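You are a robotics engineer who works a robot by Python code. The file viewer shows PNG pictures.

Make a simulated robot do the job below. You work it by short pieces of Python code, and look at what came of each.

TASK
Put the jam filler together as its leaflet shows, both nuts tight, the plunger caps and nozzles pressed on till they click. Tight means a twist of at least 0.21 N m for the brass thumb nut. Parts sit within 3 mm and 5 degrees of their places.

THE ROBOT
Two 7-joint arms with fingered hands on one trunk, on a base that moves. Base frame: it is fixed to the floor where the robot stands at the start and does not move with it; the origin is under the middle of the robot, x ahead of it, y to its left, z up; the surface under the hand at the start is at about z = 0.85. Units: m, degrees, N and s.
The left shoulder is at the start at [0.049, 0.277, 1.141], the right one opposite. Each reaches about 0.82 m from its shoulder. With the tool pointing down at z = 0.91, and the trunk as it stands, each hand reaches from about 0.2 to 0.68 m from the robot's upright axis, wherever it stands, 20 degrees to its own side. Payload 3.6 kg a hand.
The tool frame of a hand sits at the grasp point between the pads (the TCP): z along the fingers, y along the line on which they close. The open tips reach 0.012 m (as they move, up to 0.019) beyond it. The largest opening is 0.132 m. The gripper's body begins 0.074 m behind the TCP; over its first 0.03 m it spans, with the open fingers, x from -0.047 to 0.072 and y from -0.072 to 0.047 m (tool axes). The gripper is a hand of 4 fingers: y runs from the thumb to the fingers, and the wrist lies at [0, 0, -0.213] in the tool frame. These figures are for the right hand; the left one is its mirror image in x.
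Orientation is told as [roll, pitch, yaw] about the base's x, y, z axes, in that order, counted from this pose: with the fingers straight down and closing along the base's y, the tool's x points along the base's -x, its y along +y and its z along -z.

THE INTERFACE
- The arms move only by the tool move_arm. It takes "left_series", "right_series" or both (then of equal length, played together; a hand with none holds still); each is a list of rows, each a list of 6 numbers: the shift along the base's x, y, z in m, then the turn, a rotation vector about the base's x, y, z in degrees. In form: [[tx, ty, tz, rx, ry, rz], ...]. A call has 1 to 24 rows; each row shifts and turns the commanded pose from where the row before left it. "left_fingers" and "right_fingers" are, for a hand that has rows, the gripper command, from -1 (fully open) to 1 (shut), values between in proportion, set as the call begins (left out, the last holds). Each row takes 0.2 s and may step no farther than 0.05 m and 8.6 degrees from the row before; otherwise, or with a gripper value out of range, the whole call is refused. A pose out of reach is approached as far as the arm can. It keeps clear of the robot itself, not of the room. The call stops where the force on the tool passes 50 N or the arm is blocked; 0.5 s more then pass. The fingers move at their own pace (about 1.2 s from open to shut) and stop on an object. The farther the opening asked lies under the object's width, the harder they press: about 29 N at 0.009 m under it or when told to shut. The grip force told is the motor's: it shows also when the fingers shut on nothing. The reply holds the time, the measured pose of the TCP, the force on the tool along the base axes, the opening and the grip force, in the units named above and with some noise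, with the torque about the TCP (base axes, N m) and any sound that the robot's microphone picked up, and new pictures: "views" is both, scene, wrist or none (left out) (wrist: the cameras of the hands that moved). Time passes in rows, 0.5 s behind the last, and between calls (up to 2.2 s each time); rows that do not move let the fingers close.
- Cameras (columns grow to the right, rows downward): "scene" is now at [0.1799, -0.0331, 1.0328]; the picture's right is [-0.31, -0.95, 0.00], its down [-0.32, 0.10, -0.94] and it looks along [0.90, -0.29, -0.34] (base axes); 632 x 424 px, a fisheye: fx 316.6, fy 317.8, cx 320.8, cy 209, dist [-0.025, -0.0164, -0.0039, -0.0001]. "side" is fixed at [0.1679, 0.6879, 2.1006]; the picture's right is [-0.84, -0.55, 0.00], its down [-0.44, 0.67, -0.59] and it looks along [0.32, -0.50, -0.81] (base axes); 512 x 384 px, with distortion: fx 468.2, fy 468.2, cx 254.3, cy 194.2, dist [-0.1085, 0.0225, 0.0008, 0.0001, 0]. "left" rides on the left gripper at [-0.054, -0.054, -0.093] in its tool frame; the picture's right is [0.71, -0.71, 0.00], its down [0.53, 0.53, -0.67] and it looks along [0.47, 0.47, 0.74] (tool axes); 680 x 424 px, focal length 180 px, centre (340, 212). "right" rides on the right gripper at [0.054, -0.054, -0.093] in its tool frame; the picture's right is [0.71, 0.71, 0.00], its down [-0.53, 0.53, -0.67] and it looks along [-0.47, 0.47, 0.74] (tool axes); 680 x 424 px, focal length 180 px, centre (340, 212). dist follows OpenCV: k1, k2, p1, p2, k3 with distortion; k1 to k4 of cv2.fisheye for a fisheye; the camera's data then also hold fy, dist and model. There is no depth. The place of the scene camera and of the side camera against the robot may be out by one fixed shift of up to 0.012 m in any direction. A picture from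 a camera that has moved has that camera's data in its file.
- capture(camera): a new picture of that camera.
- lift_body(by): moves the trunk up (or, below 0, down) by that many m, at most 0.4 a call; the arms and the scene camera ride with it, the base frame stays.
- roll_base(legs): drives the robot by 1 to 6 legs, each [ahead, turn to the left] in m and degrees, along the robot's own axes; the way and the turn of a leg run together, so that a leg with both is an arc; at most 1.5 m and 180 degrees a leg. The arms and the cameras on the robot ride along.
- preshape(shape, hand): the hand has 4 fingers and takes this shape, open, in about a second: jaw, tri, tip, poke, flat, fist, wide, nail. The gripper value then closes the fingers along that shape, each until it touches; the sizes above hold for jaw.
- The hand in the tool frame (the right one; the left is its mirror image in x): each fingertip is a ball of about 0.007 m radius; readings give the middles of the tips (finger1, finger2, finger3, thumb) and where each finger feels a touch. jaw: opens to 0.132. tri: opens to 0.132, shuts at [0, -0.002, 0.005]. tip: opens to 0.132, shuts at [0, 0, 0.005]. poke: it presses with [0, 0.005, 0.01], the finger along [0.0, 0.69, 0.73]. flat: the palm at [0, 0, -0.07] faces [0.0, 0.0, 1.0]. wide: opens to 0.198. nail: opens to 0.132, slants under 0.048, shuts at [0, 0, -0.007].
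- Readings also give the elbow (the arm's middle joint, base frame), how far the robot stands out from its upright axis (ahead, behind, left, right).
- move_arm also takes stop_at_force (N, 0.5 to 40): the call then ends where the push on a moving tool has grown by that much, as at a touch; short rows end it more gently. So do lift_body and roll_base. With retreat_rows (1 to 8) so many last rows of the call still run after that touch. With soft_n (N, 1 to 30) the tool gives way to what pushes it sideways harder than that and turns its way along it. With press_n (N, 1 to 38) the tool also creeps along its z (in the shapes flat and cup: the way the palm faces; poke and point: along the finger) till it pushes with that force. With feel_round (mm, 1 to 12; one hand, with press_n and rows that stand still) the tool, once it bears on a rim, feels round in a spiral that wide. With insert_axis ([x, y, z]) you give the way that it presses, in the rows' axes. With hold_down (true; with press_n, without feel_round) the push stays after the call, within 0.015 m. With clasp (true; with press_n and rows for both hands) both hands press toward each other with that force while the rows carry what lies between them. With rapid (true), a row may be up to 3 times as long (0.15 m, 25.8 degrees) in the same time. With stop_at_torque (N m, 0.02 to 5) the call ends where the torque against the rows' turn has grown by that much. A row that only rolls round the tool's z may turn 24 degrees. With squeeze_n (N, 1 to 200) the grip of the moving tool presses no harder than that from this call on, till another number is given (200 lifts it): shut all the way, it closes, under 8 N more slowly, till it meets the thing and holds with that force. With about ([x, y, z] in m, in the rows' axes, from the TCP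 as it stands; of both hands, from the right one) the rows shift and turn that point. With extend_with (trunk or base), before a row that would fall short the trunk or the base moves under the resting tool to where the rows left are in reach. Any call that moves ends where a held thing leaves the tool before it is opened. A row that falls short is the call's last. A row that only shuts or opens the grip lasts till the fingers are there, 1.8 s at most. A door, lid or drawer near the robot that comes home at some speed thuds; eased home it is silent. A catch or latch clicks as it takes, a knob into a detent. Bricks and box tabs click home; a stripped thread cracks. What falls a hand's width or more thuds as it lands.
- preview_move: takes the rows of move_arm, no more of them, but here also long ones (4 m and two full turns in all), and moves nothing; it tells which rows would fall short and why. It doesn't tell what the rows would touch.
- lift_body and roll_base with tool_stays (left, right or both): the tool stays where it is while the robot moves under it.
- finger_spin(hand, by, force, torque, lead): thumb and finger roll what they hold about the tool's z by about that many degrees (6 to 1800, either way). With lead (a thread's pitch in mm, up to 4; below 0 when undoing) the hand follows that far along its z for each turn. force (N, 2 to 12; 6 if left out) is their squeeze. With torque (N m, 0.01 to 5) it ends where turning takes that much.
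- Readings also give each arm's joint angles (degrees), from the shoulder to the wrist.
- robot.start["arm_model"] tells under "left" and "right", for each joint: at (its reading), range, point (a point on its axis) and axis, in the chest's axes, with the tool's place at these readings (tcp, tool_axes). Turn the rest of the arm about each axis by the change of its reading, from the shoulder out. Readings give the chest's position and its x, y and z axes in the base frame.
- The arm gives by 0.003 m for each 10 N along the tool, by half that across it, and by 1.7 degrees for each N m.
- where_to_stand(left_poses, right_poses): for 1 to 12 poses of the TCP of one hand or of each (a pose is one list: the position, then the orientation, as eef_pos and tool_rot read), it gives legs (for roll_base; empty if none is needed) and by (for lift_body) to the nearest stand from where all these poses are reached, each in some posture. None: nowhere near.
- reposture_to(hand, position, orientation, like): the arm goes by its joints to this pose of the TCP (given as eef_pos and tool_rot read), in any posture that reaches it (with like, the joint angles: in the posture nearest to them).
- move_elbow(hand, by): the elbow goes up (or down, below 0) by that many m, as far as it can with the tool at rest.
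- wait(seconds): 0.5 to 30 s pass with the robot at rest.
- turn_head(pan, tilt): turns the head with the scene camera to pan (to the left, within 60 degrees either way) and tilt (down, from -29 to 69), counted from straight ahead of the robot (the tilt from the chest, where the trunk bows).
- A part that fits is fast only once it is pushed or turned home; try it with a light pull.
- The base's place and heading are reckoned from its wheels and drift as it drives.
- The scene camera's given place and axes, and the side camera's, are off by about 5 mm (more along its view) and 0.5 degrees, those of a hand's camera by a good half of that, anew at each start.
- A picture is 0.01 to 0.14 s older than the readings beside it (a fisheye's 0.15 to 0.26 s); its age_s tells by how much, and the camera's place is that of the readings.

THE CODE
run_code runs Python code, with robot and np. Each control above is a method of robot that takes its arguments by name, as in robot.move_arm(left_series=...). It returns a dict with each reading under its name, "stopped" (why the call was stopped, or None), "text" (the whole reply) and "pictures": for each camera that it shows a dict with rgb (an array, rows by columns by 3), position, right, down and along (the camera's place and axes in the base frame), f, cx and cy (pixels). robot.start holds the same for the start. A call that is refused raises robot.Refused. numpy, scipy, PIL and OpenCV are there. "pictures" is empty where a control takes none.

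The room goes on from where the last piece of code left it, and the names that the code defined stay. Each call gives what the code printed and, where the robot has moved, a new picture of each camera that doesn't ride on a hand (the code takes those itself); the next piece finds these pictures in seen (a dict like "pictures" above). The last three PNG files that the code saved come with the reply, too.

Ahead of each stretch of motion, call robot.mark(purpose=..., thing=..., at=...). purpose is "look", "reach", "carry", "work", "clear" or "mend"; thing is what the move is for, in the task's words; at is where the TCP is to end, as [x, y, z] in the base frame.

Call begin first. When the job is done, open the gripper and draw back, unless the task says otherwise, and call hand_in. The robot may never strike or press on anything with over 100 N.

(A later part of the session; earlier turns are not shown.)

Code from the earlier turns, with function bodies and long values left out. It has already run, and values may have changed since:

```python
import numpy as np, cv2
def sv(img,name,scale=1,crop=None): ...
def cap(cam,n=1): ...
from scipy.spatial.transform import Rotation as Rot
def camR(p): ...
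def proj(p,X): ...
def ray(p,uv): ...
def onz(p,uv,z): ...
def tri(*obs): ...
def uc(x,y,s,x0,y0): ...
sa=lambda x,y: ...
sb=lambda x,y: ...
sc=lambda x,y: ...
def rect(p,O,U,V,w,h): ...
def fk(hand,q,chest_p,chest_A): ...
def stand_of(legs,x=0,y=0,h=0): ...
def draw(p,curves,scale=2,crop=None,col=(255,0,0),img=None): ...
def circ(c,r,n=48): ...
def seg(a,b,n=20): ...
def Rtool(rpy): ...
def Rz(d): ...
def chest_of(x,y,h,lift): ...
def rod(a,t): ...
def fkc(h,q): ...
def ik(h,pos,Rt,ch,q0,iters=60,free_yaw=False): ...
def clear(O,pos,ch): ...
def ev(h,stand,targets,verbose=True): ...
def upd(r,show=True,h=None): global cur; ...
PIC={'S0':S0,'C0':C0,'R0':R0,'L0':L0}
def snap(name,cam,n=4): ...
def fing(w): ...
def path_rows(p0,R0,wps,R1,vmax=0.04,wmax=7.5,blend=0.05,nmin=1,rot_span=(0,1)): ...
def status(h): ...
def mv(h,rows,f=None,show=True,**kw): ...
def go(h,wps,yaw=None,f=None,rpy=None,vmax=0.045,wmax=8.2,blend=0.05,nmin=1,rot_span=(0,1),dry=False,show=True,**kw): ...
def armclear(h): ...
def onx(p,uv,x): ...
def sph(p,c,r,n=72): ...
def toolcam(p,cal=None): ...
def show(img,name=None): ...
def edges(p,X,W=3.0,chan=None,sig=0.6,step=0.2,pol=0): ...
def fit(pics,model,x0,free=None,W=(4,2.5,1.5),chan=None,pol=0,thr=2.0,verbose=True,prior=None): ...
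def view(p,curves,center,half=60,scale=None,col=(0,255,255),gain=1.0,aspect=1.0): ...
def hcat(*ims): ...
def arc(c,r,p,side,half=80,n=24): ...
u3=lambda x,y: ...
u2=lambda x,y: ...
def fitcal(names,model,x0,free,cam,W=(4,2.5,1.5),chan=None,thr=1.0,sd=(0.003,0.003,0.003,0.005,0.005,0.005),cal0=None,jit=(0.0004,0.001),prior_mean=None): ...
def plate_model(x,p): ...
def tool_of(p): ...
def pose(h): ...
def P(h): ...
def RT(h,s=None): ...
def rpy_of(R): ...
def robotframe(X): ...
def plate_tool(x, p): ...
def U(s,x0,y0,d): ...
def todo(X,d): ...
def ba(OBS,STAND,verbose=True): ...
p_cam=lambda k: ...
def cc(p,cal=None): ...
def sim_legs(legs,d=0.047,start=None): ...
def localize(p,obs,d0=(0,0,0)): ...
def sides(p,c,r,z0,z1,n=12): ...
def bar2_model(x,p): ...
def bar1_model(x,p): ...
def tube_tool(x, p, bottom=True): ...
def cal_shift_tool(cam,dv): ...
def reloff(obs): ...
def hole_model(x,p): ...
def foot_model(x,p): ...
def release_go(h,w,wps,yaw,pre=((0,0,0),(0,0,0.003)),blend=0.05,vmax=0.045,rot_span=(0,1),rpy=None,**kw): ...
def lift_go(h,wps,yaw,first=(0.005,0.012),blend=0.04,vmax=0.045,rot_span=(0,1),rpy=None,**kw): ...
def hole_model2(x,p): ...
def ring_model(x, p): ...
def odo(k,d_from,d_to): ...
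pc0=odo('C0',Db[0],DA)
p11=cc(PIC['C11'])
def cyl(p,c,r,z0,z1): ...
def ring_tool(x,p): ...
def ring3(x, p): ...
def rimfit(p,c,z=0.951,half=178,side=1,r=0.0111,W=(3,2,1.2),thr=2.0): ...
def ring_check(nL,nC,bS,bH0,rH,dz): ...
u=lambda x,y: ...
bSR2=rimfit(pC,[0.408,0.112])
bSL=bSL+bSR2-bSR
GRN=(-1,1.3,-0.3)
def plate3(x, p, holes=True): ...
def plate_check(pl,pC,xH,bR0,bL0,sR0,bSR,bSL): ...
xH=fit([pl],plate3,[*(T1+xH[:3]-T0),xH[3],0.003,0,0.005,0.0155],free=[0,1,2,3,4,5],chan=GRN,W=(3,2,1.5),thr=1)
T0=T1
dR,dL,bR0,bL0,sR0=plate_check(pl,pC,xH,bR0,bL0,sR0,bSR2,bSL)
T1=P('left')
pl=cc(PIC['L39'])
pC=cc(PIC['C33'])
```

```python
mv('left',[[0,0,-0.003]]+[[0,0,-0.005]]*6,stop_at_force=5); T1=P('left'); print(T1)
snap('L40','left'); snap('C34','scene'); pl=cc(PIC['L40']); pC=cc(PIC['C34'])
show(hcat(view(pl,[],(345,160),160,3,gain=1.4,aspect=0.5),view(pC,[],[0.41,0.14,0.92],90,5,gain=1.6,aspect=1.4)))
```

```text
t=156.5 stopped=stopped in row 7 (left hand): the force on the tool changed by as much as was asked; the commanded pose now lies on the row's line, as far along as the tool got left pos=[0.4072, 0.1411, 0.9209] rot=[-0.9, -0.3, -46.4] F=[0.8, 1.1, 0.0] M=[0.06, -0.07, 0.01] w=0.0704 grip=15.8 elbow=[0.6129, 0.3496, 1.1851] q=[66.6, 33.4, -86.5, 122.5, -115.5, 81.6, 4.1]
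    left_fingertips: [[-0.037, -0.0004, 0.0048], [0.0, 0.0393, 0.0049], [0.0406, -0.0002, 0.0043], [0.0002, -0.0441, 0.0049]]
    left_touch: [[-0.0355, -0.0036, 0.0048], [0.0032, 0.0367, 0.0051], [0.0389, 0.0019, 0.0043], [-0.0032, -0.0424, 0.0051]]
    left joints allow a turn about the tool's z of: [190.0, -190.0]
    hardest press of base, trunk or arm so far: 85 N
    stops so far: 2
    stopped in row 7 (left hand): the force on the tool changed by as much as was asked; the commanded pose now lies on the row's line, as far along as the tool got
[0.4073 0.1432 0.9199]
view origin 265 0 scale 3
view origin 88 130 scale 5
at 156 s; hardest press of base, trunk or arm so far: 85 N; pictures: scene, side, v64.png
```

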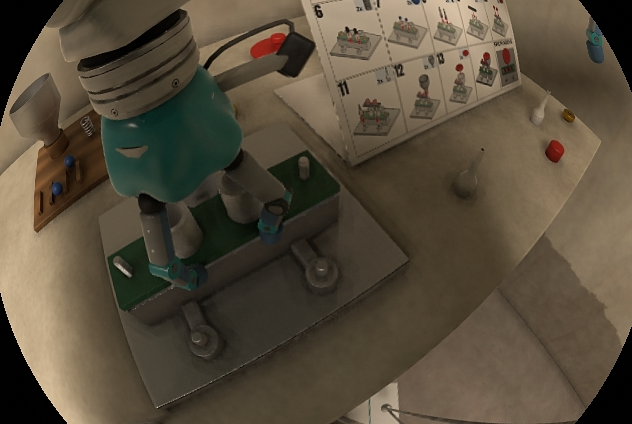

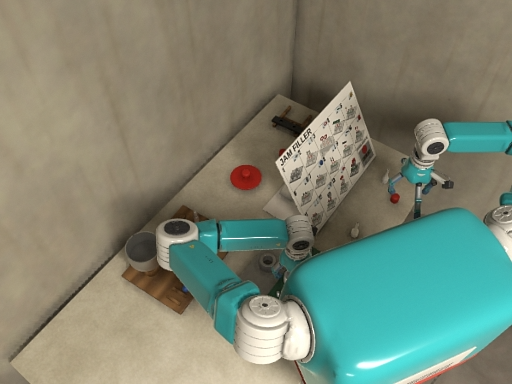

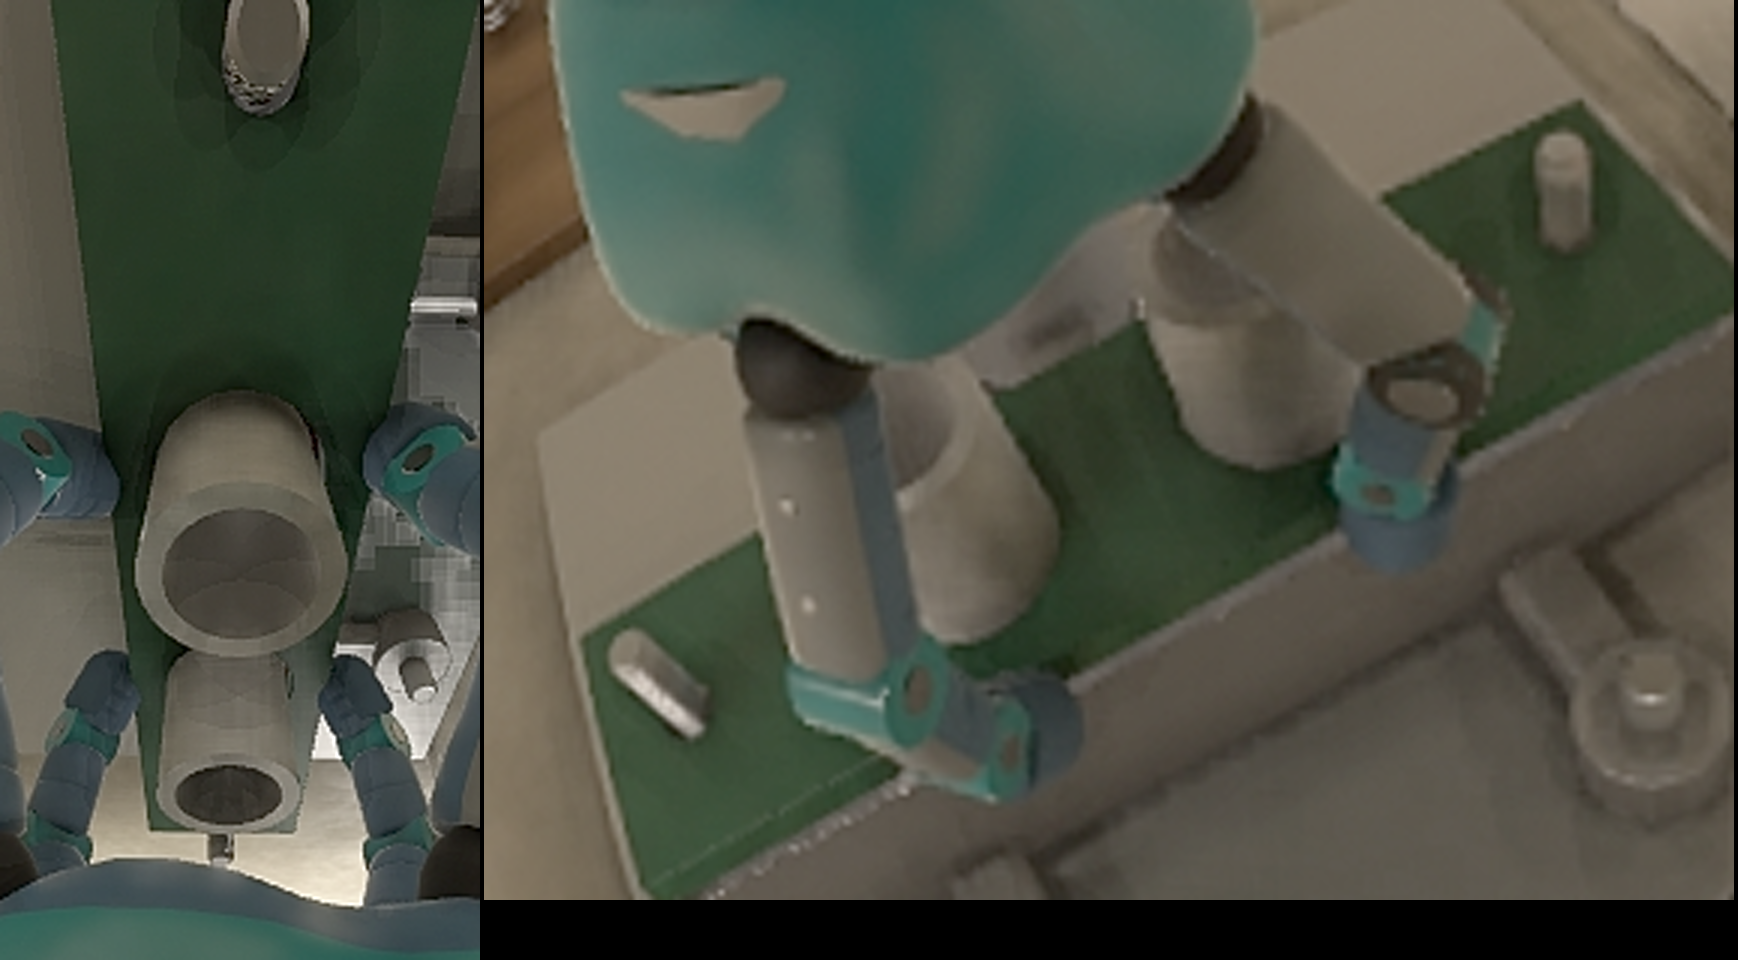

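```python
robot.mark(purpose='reach',thing='first brass thumb nut',at=[0.61,0.05,0.865])
release_go('left',0.092,[[None,None,0.985],[0.48,0.13,0.995]],-30,pre=((0,0,0),(0,0,0.002),(0,0,0.006)),blend=0.02,vmax=0.035,rot_span=(0.6,1)); print(P('left'))
snap('C35','scene'); snap('L41','left'); pC=cc(PIC['C35'])
xS=fit([pC],plate3,[0.4095,0.14,0.917,np.radians(86.9),0,0,0.006,0.0155],free=[0,1,2,3,4,5],chan=GRN,W=(4,2,1.5),thr=1)
N=np.array([0.6095,0.0494,0.860]); p34=cc(PIC['L34']); p5=cc(PIC['L5'])
ims=[view(q,[],N,h,s,gain=1.4) for q,h,s in ((p34,30,8),(p5,30,8),(pc0,15,16),(p11,15,16),(cc(PIC['L35']),40,6),(cc(PIC['L41']),30,8))]
show(np.vstack([hcat(*ims[:3]),hcat(*ims[3:])]))
show(view(pC,plate3(xS,pC,False),[0.41,0.14,0.92],90,5,gain=1.6,aspect=1.5))
```

```text
t=159.5 stopped=None left pos=[0.4801, 0.1287, 0.9931] rot=[-0.1, 0.4, -29.7] F=[0.1, -0.5, 0.1] M=[0.0, -0.01, 0.01] w=0.0906 grip=0.0 elbow=[0.6302, 0.3732, 1.2364] q=[72.4, 42.5, -76.2, 119.0, -101.3, 85.5, 7.4]
    left_fingertips: [[-0.0525, 0.0002, 0.0046], [0.0001, 0.0531, 0.0051], [0.0531, -0.0003, 0.0046], [0.0002, -0.0527, 0.0046]]
    left joints allow a turn about the tool's z of: [180.0, -170.0]
    hardest press of base, trunk or arm so far: 85 N
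    stops so far: 2
[0.4817 0.1286 0.9947]
fit [ 0.4093  0.1402  0.9177  1.5202  0.0041 -0.0153  0.006   0.0155] n 118 mad 0.1
view origin 178 4 scale 8
view origin 533 0 scale 8
view origin 159 215 scale 16
view origin 212 99 scale 16
view origin 94 0 scale 6
view origin 182 0 scale 8
view origin 78 130 scale 5
at 160 s; hardest press of base, trunk or arm so far: 85 N; pictures: scene, side, v65.png, v66.png
```

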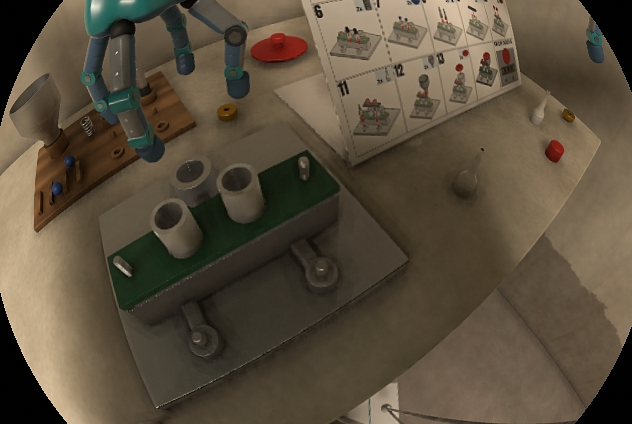

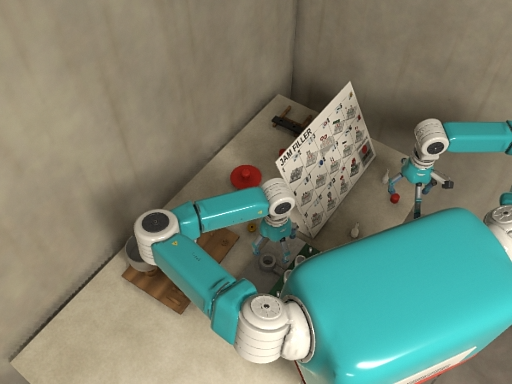

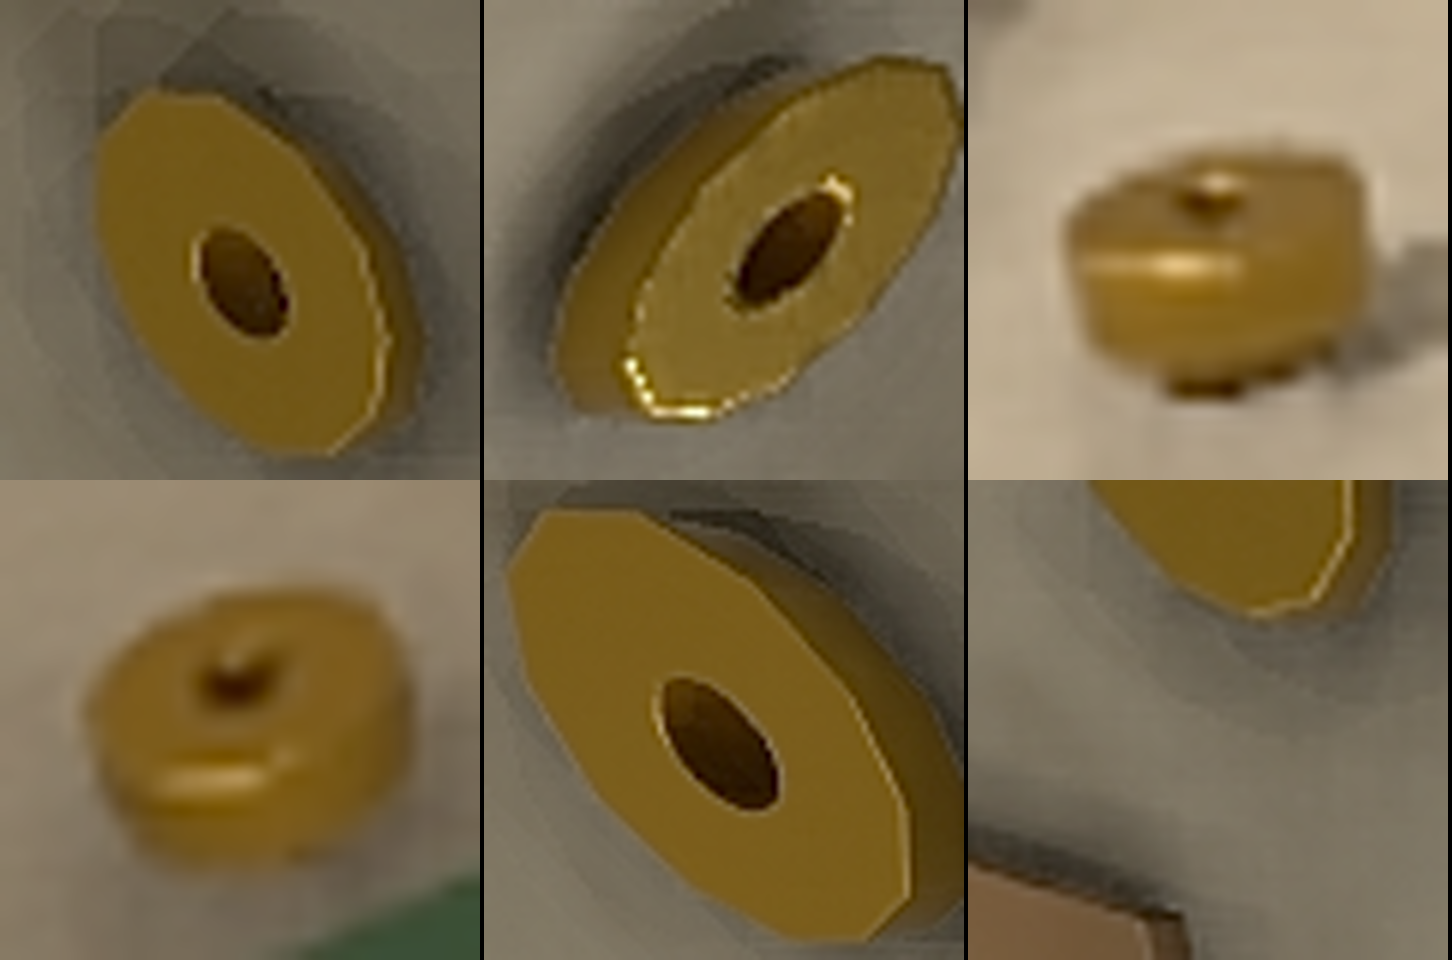

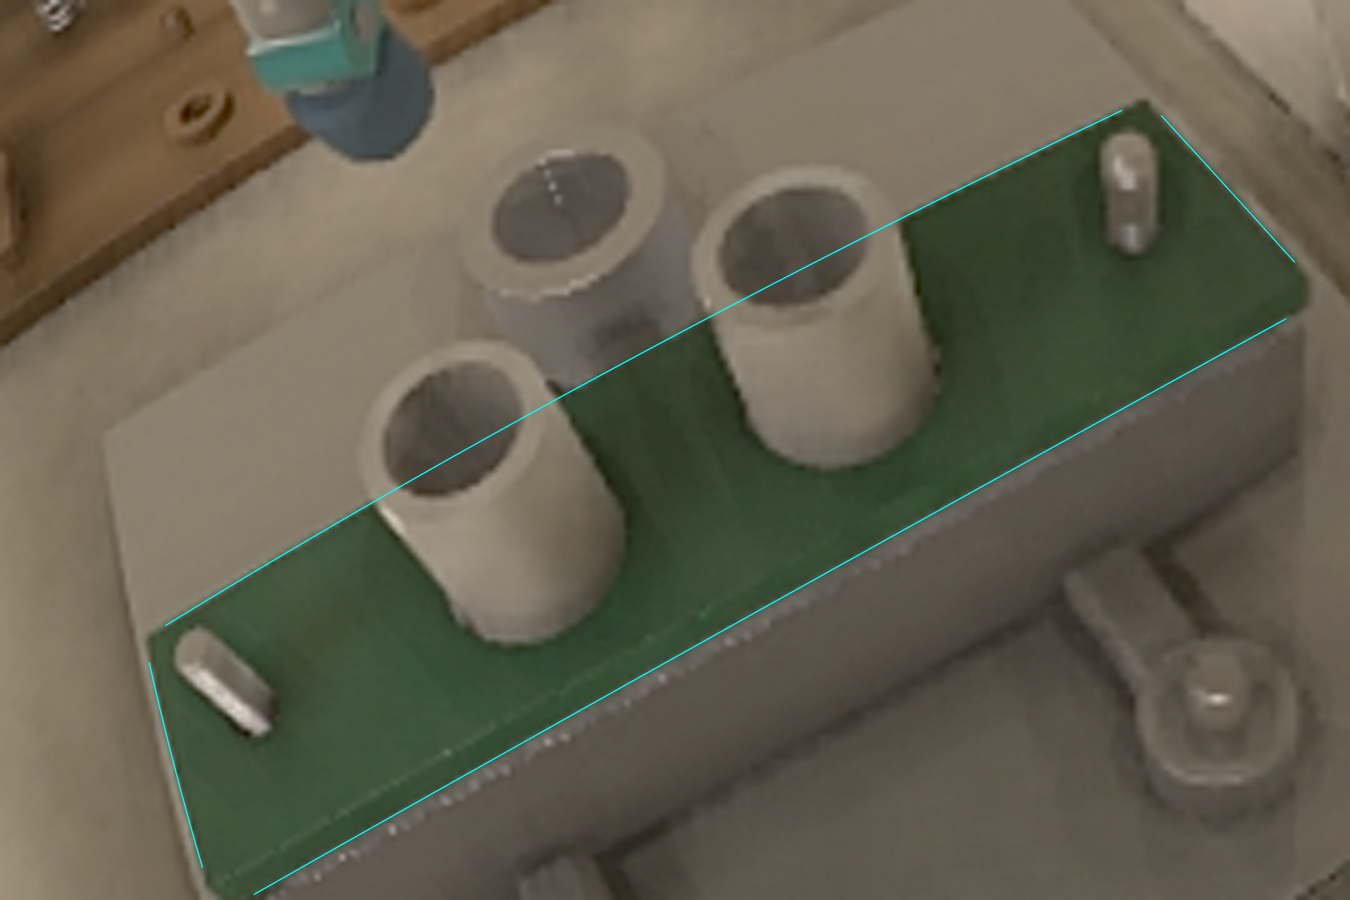

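```python
import inspect
print(status('left')); print(status('right'))
print(list(PIC.keys())[-10:])
```

```text
t=159.5 stopped=None left pos=[0.4801, 0.1287, 0.9931] rot=[-0.1, 0.4, -29.7] F=[0.1, -0.5, 0.1] M=[0.0, -0.01, 0.01] w=0.0906 grip=0.0 elbow=[0.6302, 0.3732, 1.2364] q=[72.4, 42.5, -76.2, 119.0, -101.3, 85.5, 7.4]
    left_fingertips: [[-0.0525, 0.0002, 0.0046], [0.0001, 0.0531, 0.0051], [0.0531, -0.0003, 0.0046], [0.0002, -0.0527, 0.0046]]
    left joints allow a turn about the tool's z of: [180.0, -170.0]
    hardest press of base, trunk or arm so far: 85 N
    stops so far: 2
None
t=159.5 stopped=None right pos=[0.2326, -0.1758, 1.0681] rot=[-0.1, 0.1, -58.2] F=[0.4, 0.3, 0.6] M=[-0.02, -0.04, 0.01] w=0.0741 grip=0.0 elbow=[-0.0181, -0.3187, 1.2678] q=[59.2, 72.9, -53.7, 133.5, 89.6, -92.3, 3.9]
    right_fingertips: [[0.0958, 0.0003, -0.0087], [0.0004, 0.044, 0.0051], [-0.0968, 0.0005, -0.0098], [-0.0003, -0.0442, 0.0063]]
    left joints allow a turn about the tool's z of: [180.0, -170.0]
    hardest press of base, trunk or arm so far: 85 N
    stops so far: 2
None
['L37', 'C31', 'L38', 'C32', 'L39', 'C33', 'L40', 'C34', 'C35', 'L41']
at 160 s; hardest press of base, trunk or arm so far: 85 N; pictures: none, as the robot has not moved
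```

```python
from PIL import Image
pC=snap('C36','scene'); pS=snap('S5','side'); pL=snap('L42','left')
def up(im,s):
    return np.array(Image.fromarray(im.astype(np.uint8)).resize((int(im.shape[1]*s),int(im.shape[0]*s)),Image.LANCZOS))
print(type(pC), pC.keys() if hasattr(pC,'keys') else None)
show(up(pC['rgb'],2.5)); show(up(pS['rgb'],3)); show(up(pL['rgb'],2.5))
import dis
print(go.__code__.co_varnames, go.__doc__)
```

```text
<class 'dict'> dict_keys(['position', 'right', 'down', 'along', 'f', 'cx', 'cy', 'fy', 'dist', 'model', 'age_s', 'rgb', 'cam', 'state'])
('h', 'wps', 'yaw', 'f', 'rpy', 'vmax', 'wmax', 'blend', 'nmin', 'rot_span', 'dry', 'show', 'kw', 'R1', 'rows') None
at 160 s; hardest press of base, trunk or arm so far: 85 N; pictures: v67.png, v68.png, v69.png
```

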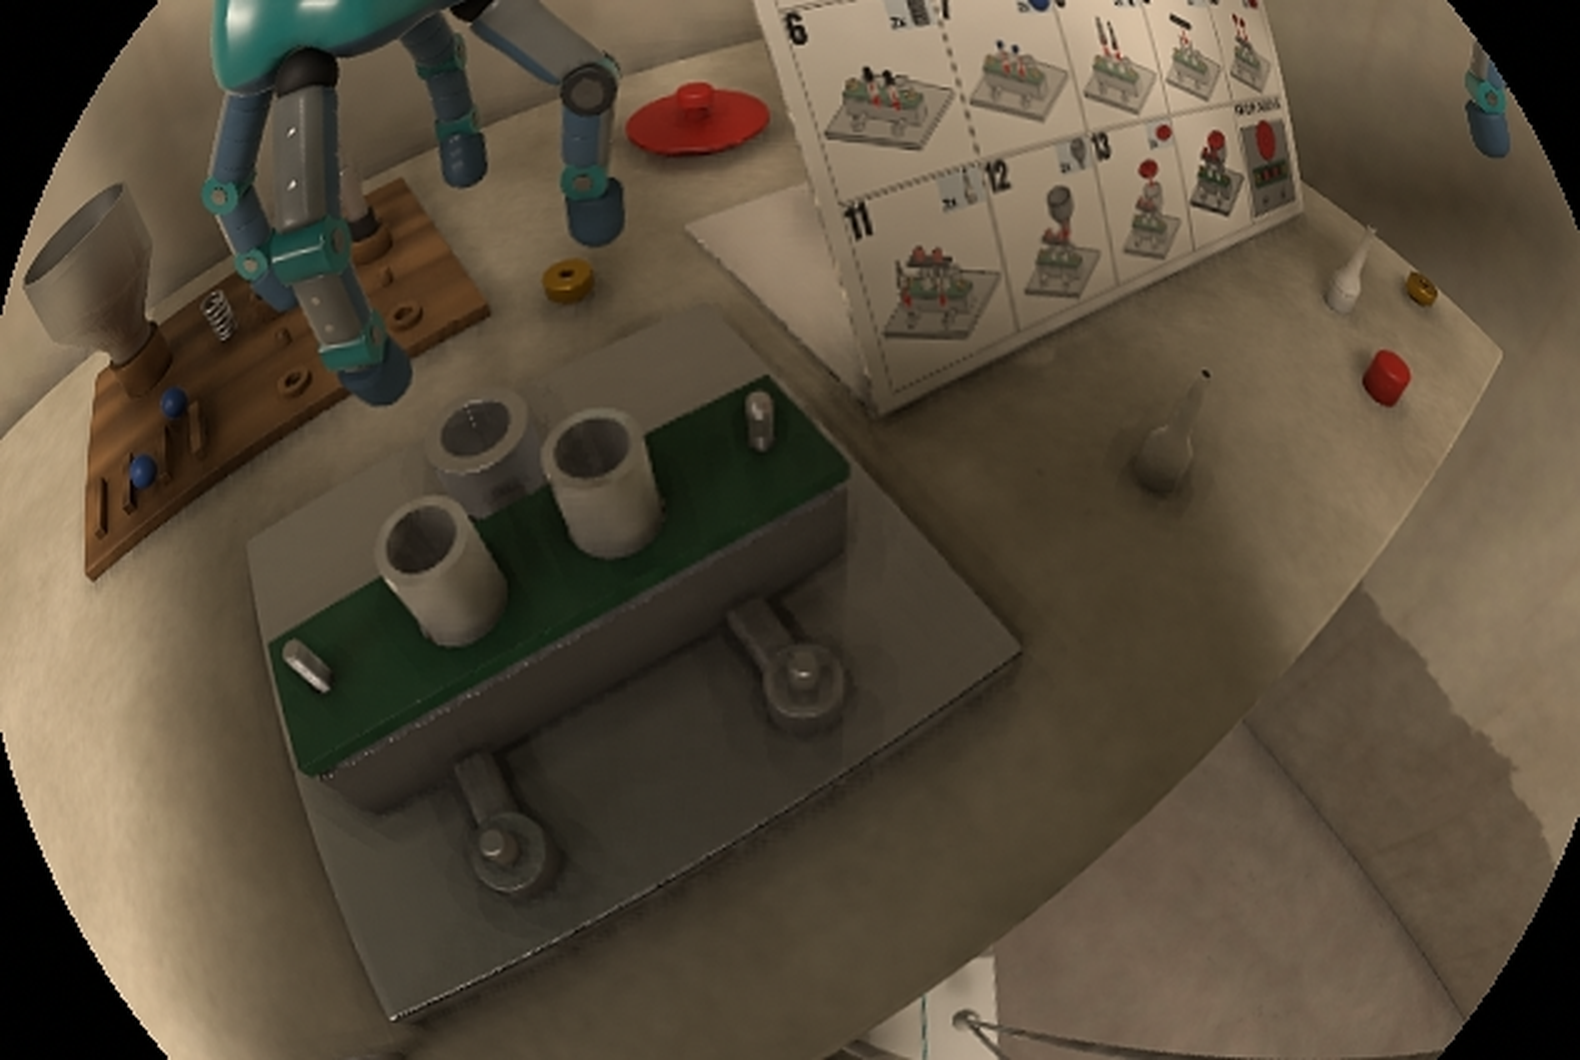

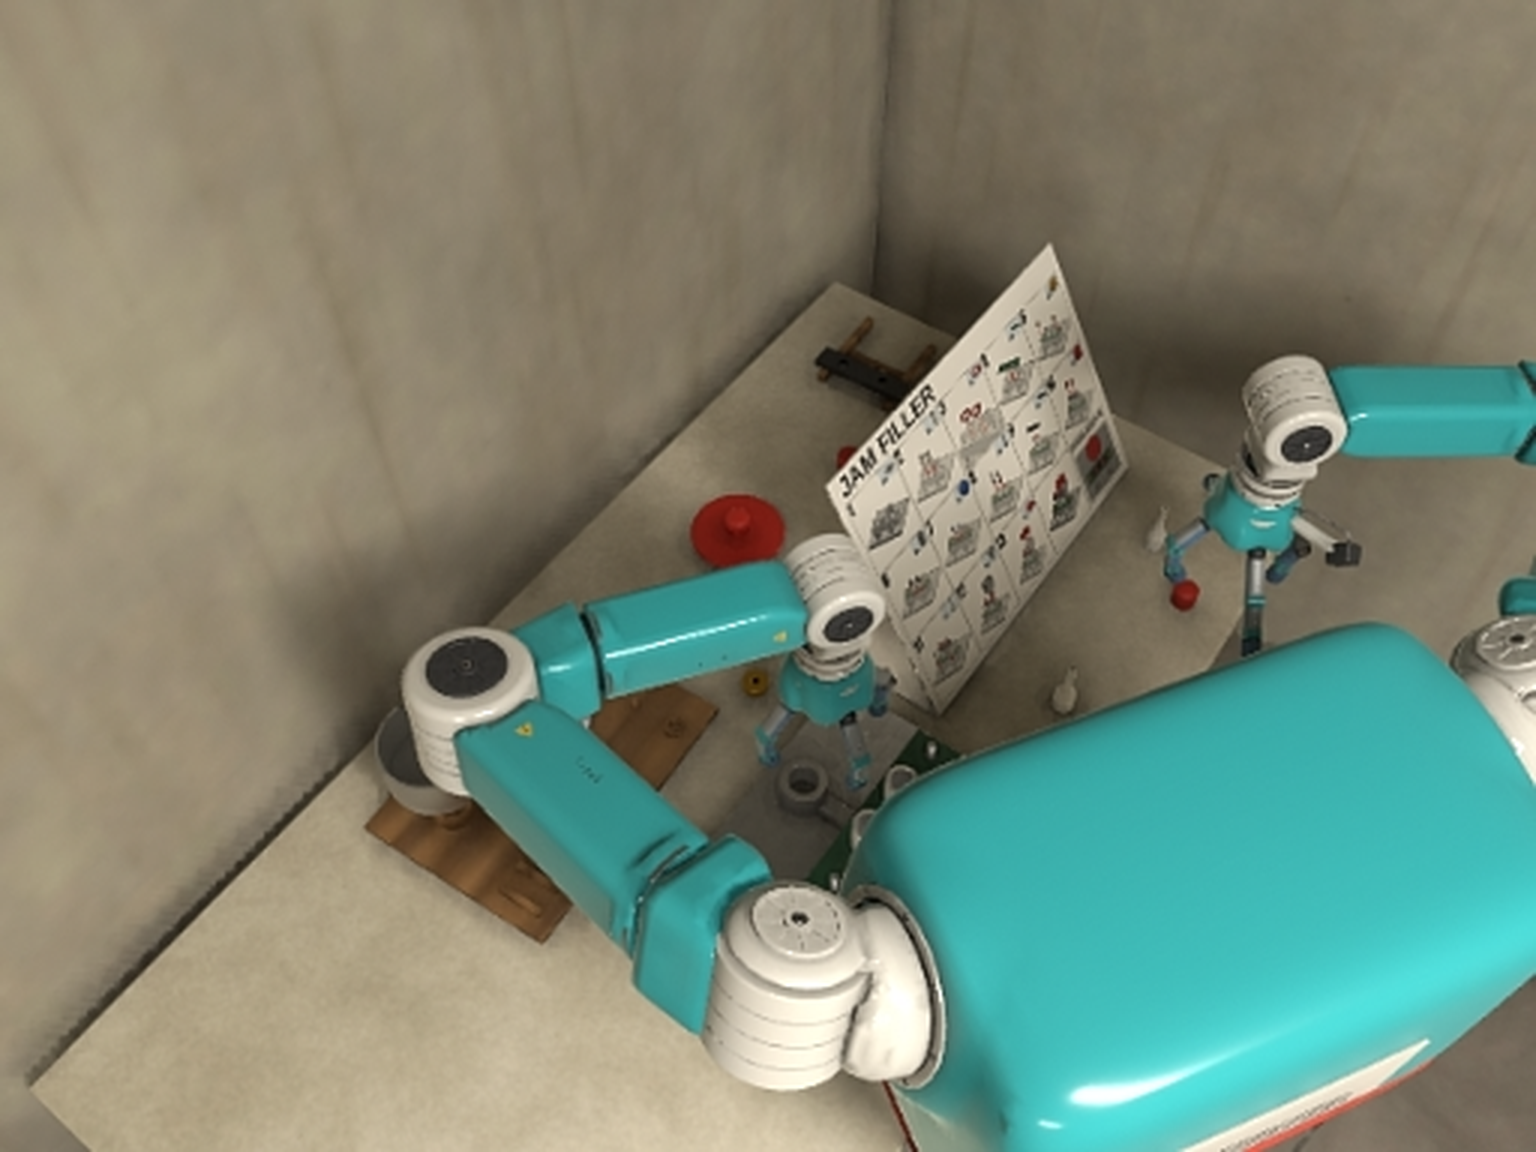

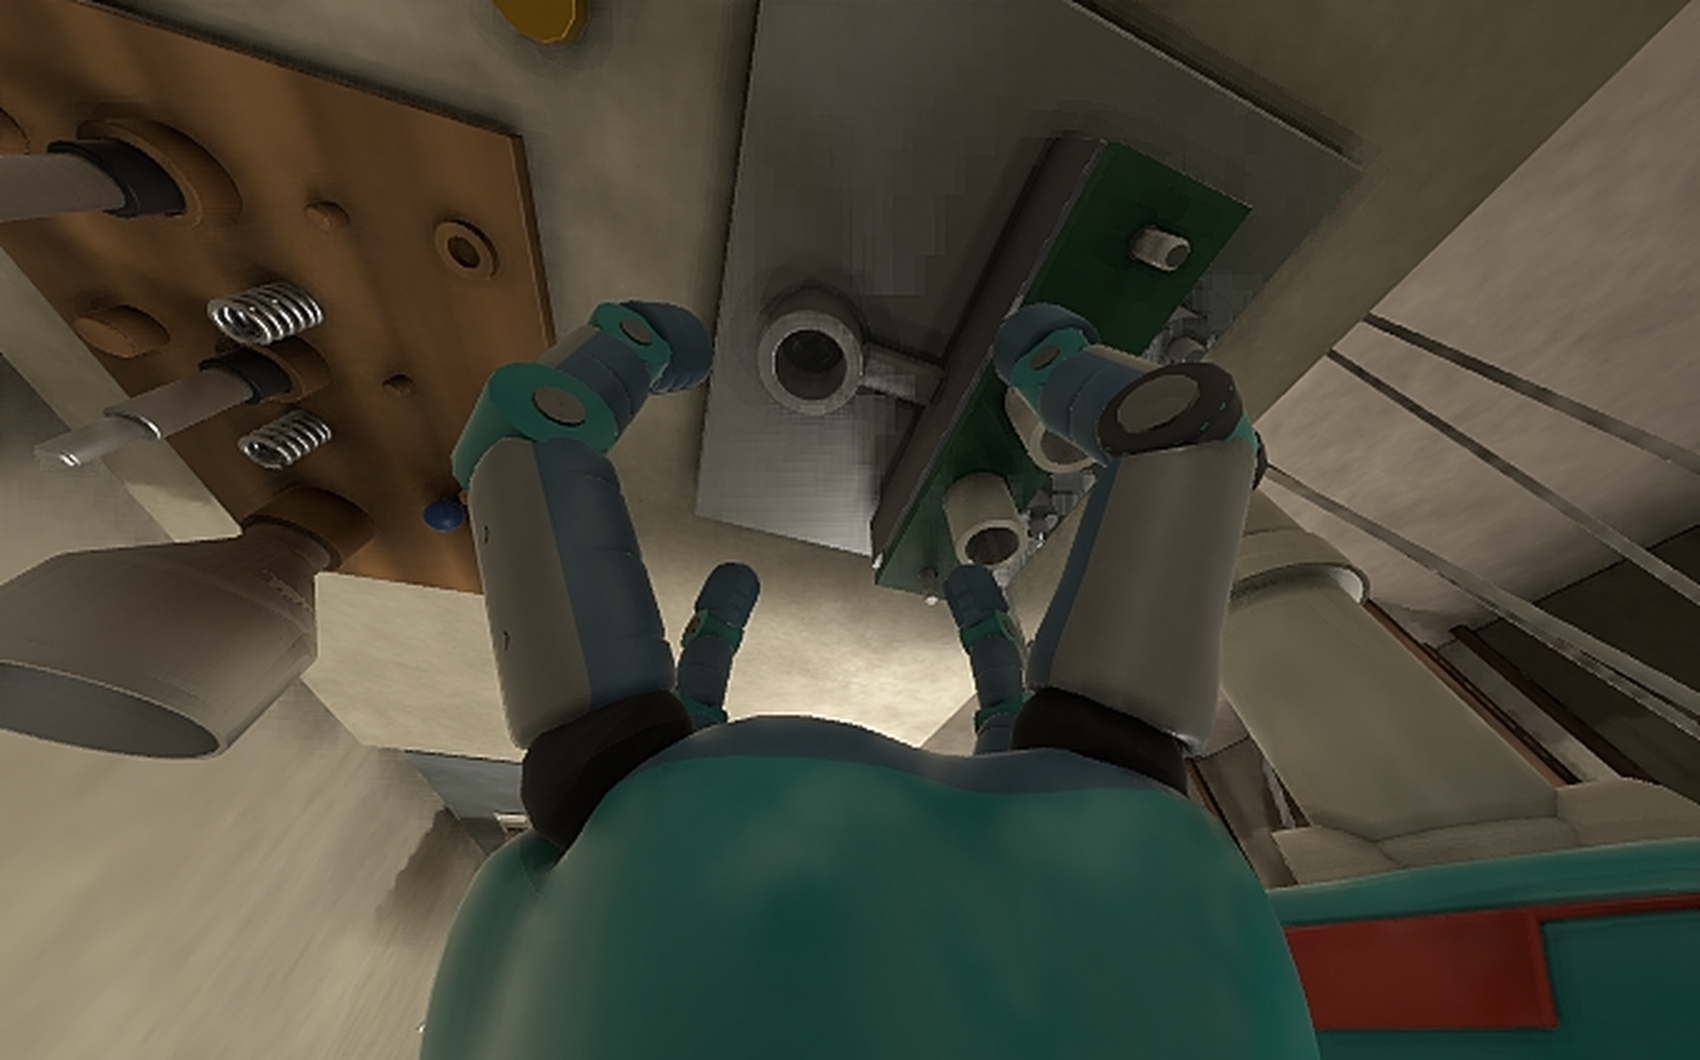

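```python
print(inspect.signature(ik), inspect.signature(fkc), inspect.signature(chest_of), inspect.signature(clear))
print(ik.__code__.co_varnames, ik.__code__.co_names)
print([ (j['range']) for j in robot.start['arm_model']['right']['joints']] if 'joints' in robot.start['arm_model']['right'] else robot.start['arm_model']['right'])
st=(0.1333,0.242,-36.5,0.15)
try:
    ev('right',st,{'nut2':[0.296,-0.452,0.866],'studR':[0.4024,0.060,0.95]})
except Exception as e: print('E',e)
for yaw in [-58,-20,20,60,100]:
    rows=path_rows(P('right'),RT('right'),[[0.296,-0.452,0.95],[0.296,-0.452,0.866]],Rtool([0,0,yaw]),0.045,8.2,0.05,1,(0,1))
    print(yaw,len(rows),robot.preview_move(right_series=rows[:24])['text'][:600])
```

```text
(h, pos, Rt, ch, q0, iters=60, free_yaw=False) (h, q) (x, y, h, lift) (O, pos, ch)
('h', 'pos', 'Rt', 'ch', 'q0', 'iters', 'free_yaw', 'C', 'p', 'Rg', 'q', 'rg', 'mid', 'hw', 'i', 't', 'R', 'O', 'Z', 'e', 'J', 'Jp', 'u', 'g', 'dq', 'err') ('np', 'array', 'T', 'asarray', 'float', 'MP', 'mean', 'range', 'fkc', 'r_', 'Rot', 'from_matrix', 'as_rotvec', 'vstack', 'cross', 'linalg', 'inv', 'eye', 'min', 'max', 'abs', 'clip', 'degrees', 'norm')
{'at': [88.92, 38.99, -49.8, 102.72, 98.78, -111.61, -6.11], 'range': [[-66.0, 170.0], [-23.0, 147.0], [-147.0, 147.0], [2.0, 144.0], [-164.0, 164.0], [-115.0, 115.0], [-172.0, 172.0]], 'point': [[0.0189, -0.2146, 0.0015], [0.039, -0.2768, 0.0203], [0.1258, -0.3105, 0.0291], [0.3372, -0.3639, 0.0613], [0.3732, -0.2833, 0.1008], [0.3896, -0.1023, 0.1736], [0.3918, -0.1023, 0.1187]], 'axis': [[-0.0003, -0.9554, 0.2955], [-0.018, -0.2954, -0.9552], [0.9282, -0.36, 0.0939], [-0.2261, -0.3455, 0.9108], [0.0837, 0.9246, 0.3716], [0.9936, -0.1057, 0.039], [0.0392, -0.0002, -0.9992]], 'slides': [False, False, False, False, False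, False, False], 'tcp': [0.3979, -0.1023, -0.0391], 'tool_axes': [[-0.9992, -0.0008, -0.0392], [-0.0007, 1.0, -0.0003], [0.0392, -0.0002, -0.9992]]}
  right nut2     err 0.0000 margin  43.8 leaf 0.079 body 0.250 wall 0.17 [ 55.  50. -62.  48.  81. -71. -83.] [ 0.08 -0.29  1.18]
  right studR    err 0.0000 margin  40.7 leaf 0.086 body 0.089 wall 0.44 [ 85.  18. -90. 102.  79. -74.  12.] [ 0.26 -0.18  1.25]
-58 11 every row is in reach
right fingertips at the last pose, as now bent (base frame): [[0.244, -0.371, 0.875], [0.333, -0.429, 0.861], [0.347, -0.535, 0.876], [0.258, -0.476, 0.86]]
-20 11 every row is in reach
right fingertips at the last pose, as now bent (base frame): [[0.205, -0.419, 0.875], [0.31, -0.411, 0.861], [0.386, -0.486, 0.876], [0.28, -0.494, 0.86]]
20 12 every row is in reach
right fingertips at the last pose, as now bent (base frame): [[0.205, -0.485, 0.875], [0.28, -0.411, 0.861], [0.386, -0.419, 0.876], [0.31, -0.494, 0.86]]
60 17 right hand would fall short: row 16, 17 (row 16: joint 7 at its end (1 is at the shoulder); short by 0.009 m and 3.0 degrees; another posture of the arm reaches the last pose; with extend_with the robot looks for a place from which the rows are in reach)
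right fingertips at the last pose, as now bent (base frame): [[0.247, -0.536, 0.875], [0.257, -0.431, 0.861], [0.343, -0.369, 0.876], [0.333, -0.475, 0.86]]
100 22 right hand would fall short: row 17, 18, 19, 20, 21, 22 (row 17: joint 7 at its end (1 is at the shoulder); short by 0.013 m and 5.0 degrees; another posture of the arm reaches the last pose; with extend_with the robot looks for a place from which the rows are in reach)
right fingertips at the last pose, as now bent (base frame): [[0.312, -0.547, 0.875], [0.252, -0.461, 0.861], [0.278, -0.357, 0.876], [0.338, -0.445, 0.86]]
at 160 s; hardest press of base, trunk or arm so far: 85 N; pictures: scene, side
```

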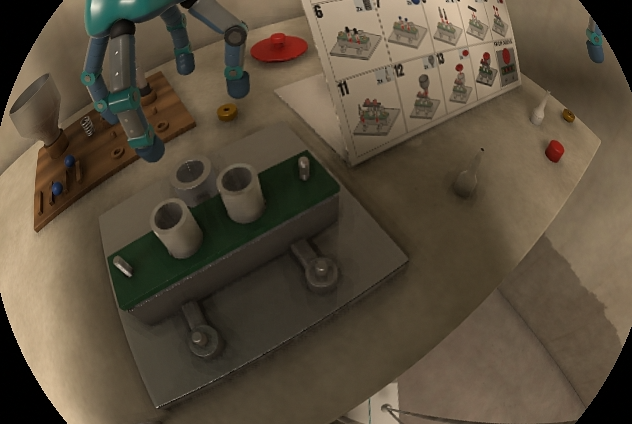

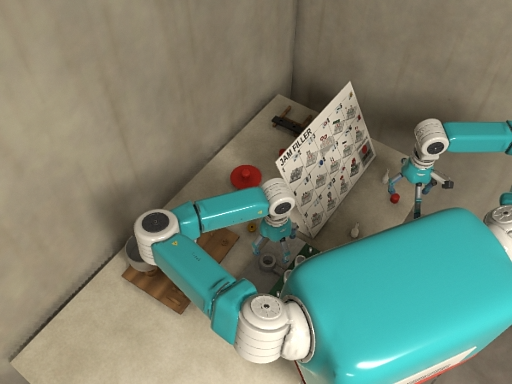

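```python
def go2(L,Rr,fl=None,fr=None,vmax=0.045,dry=False,**kw):
    # L,Rr: dict(wps,yaw,blend,rot_span)
    def mk(h,d,n):
        return path_rows(P(h),RT(h),d['wps'],Rtool(d.get('rpy',[0,0,d.get('yaw',0)])),vmax,8.2,d.get('blend',0.05),n,d.get('rot_span',(0,1)))
    a=mk('left',L,1); b=mk('right',Rr,1); n=max(len(a),len(b))
    a=mk('left',L,n); b=mk('right',Rr,n)
    while len(a)<len(b): a.append([0]*6)
    while len(b)<len(a): b.append([0]*6)
    print('rows',len(a))
    if dry:
        print(robot.preview_move(left_series=a,right_series=b)['text']); return
    args=dict(left_series=a,right_series=b,**kw)
    if fl is not None: args['left_fingers']=fl
    if fr is not None: args['right_fingers']=fr
    r=robot.move_arm(**args); upd(r,False); status('left'); status('right'); return r
NUT1=np.array([0.6095,0.049]); NUT2=np.array([0.296,-0.452])
Lp=dict(wps=[[0.56,0.085,0.98],[*NUT1,0.925]],yaw=110,rot_span=(0,0.9))
Rp=dict(wps=[[0.285,-0.42,1.0],[*NUT2,0.925]],yaw=35,rot_span=(0,0.95))
go2(Lp,Rp,dry=True)
print(fing(0.055))
```

```text
rows 21
every row is in reach
left fingertips at the last pose, as now bent (base frame): [[0.59, 0.099, 0.92], [0.558, 0.032, 0.92], [0.626, 0.0, 0.919], [0.658, 0.067, 0.919]]
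right fingertips at the last pose, as now bent (base frame): [[0.216, -0.508, 0.934], [0.27, -0.417, 0.92], [0.374, -0.397, 0.935], [0.32, -0.489, 0.919]]
0.16666666666666674
at 160 s; hardest press of base, trunk or arm so far: 85 N; pictures: scene, side
```

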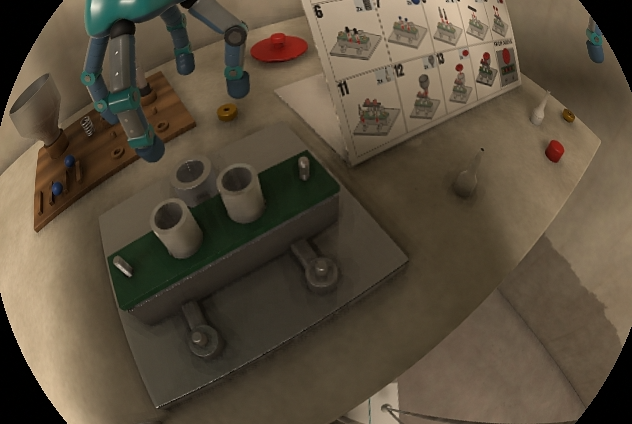

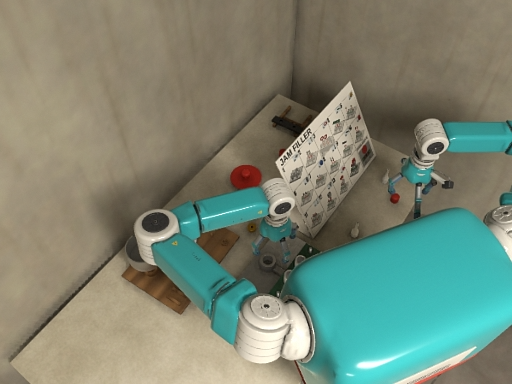

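```python
c=cc(pC)
print('nut2',onz(c,(1422/2.5-0.3,285/2.5-0.3),0.866),'nut1',onz(c,(567/2.5-0.3,274/2.5-0.3),0.866))
robot.mark(purpose='reach',thing='brass thumb nuts',at=[0.296,-0.452,0.925])
upd(robot.preshape(shape='jaw',hand='right'),False)
r=go2(Lp,Rp,fl=fing(0.055),fr=fing(0.055))
print(armclear('left'),armclear('right'))
pR=snap('R14','right'); pL=snap('L43','left'); pC=snap('C37','scene')
show(up(pR['rgb'],2.5)); show(up(pL['rgb'],2.5)); show(up(pC['rgb'],2.5))
```

```text
nut2 [ 0.2935 -0.4377  0.866 ] nut1 [0.6079 0.05   0.866 ]
rows 21
t=165.1 stopped=None left pos=[0.6078, 0.0482, 0.9255] rot=[0.2, -0.3, 109.7] F=[0.6, -0.4, 0.1] M=[0.0, 0.01, 0.03] w=0.0548 grip=0.0 elbow=[0.6047, 0.3366, 1.1804] q=[64.7, 30.2, -67.8, 77.7, -108.6, 84.6, 114.2]
    left_fingertips: [[-0.0339, -0.0003, 0.0046], [-0.0001, 0.0339, 0.0046], [0.0338, -0.0001, 0.0054], [-0.0001, -0.034, 0.0044]]
    left joints allow a turn about the tool's z of: [280.0, -60.0]
    right joints allow a turn about the tool's z of: [320.0, -20.0]
    hardest press of base, trunk or arm so far: 85 N
    stops so far: 2
t=165.1 stopped=None right pos=[0.2955, -0.4514, 0.9239] rot=[0.3, -0.2, 35.2] F=[-0.7, 0.6, -1.0] M=[0.0, -0.01, 0.0] w=0.0553 grip=0.1 elbow=[0.0543, -0.3033, 1.203] q=[56.6, 54.9, -60.2, 56.3, 81.6, -78.2, -151.3]
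    right_fingertips: [[0.0342, 0.0, 0.0051], [-0.0002, 0.0334, 0.0046], [-0.0336, 0.0, 0.0041], [0.0005, -0.0345, 0.0053]]
    left joints allow a turn about the tool's z of: [280.0, -60.0]
    right joints allow a turn about the tool's z of: [320.0, -20.0]
    hardest press of base, trunk or arm so far: 85 N
    stops so far: 2
[0.034 0.198 0.668] [0.11  0.262 0.167]
at 165 s; hardest press of base, trunk or arm so far: 85 N; pictures: scene, side, v70.png, v71.png, v72.png
```

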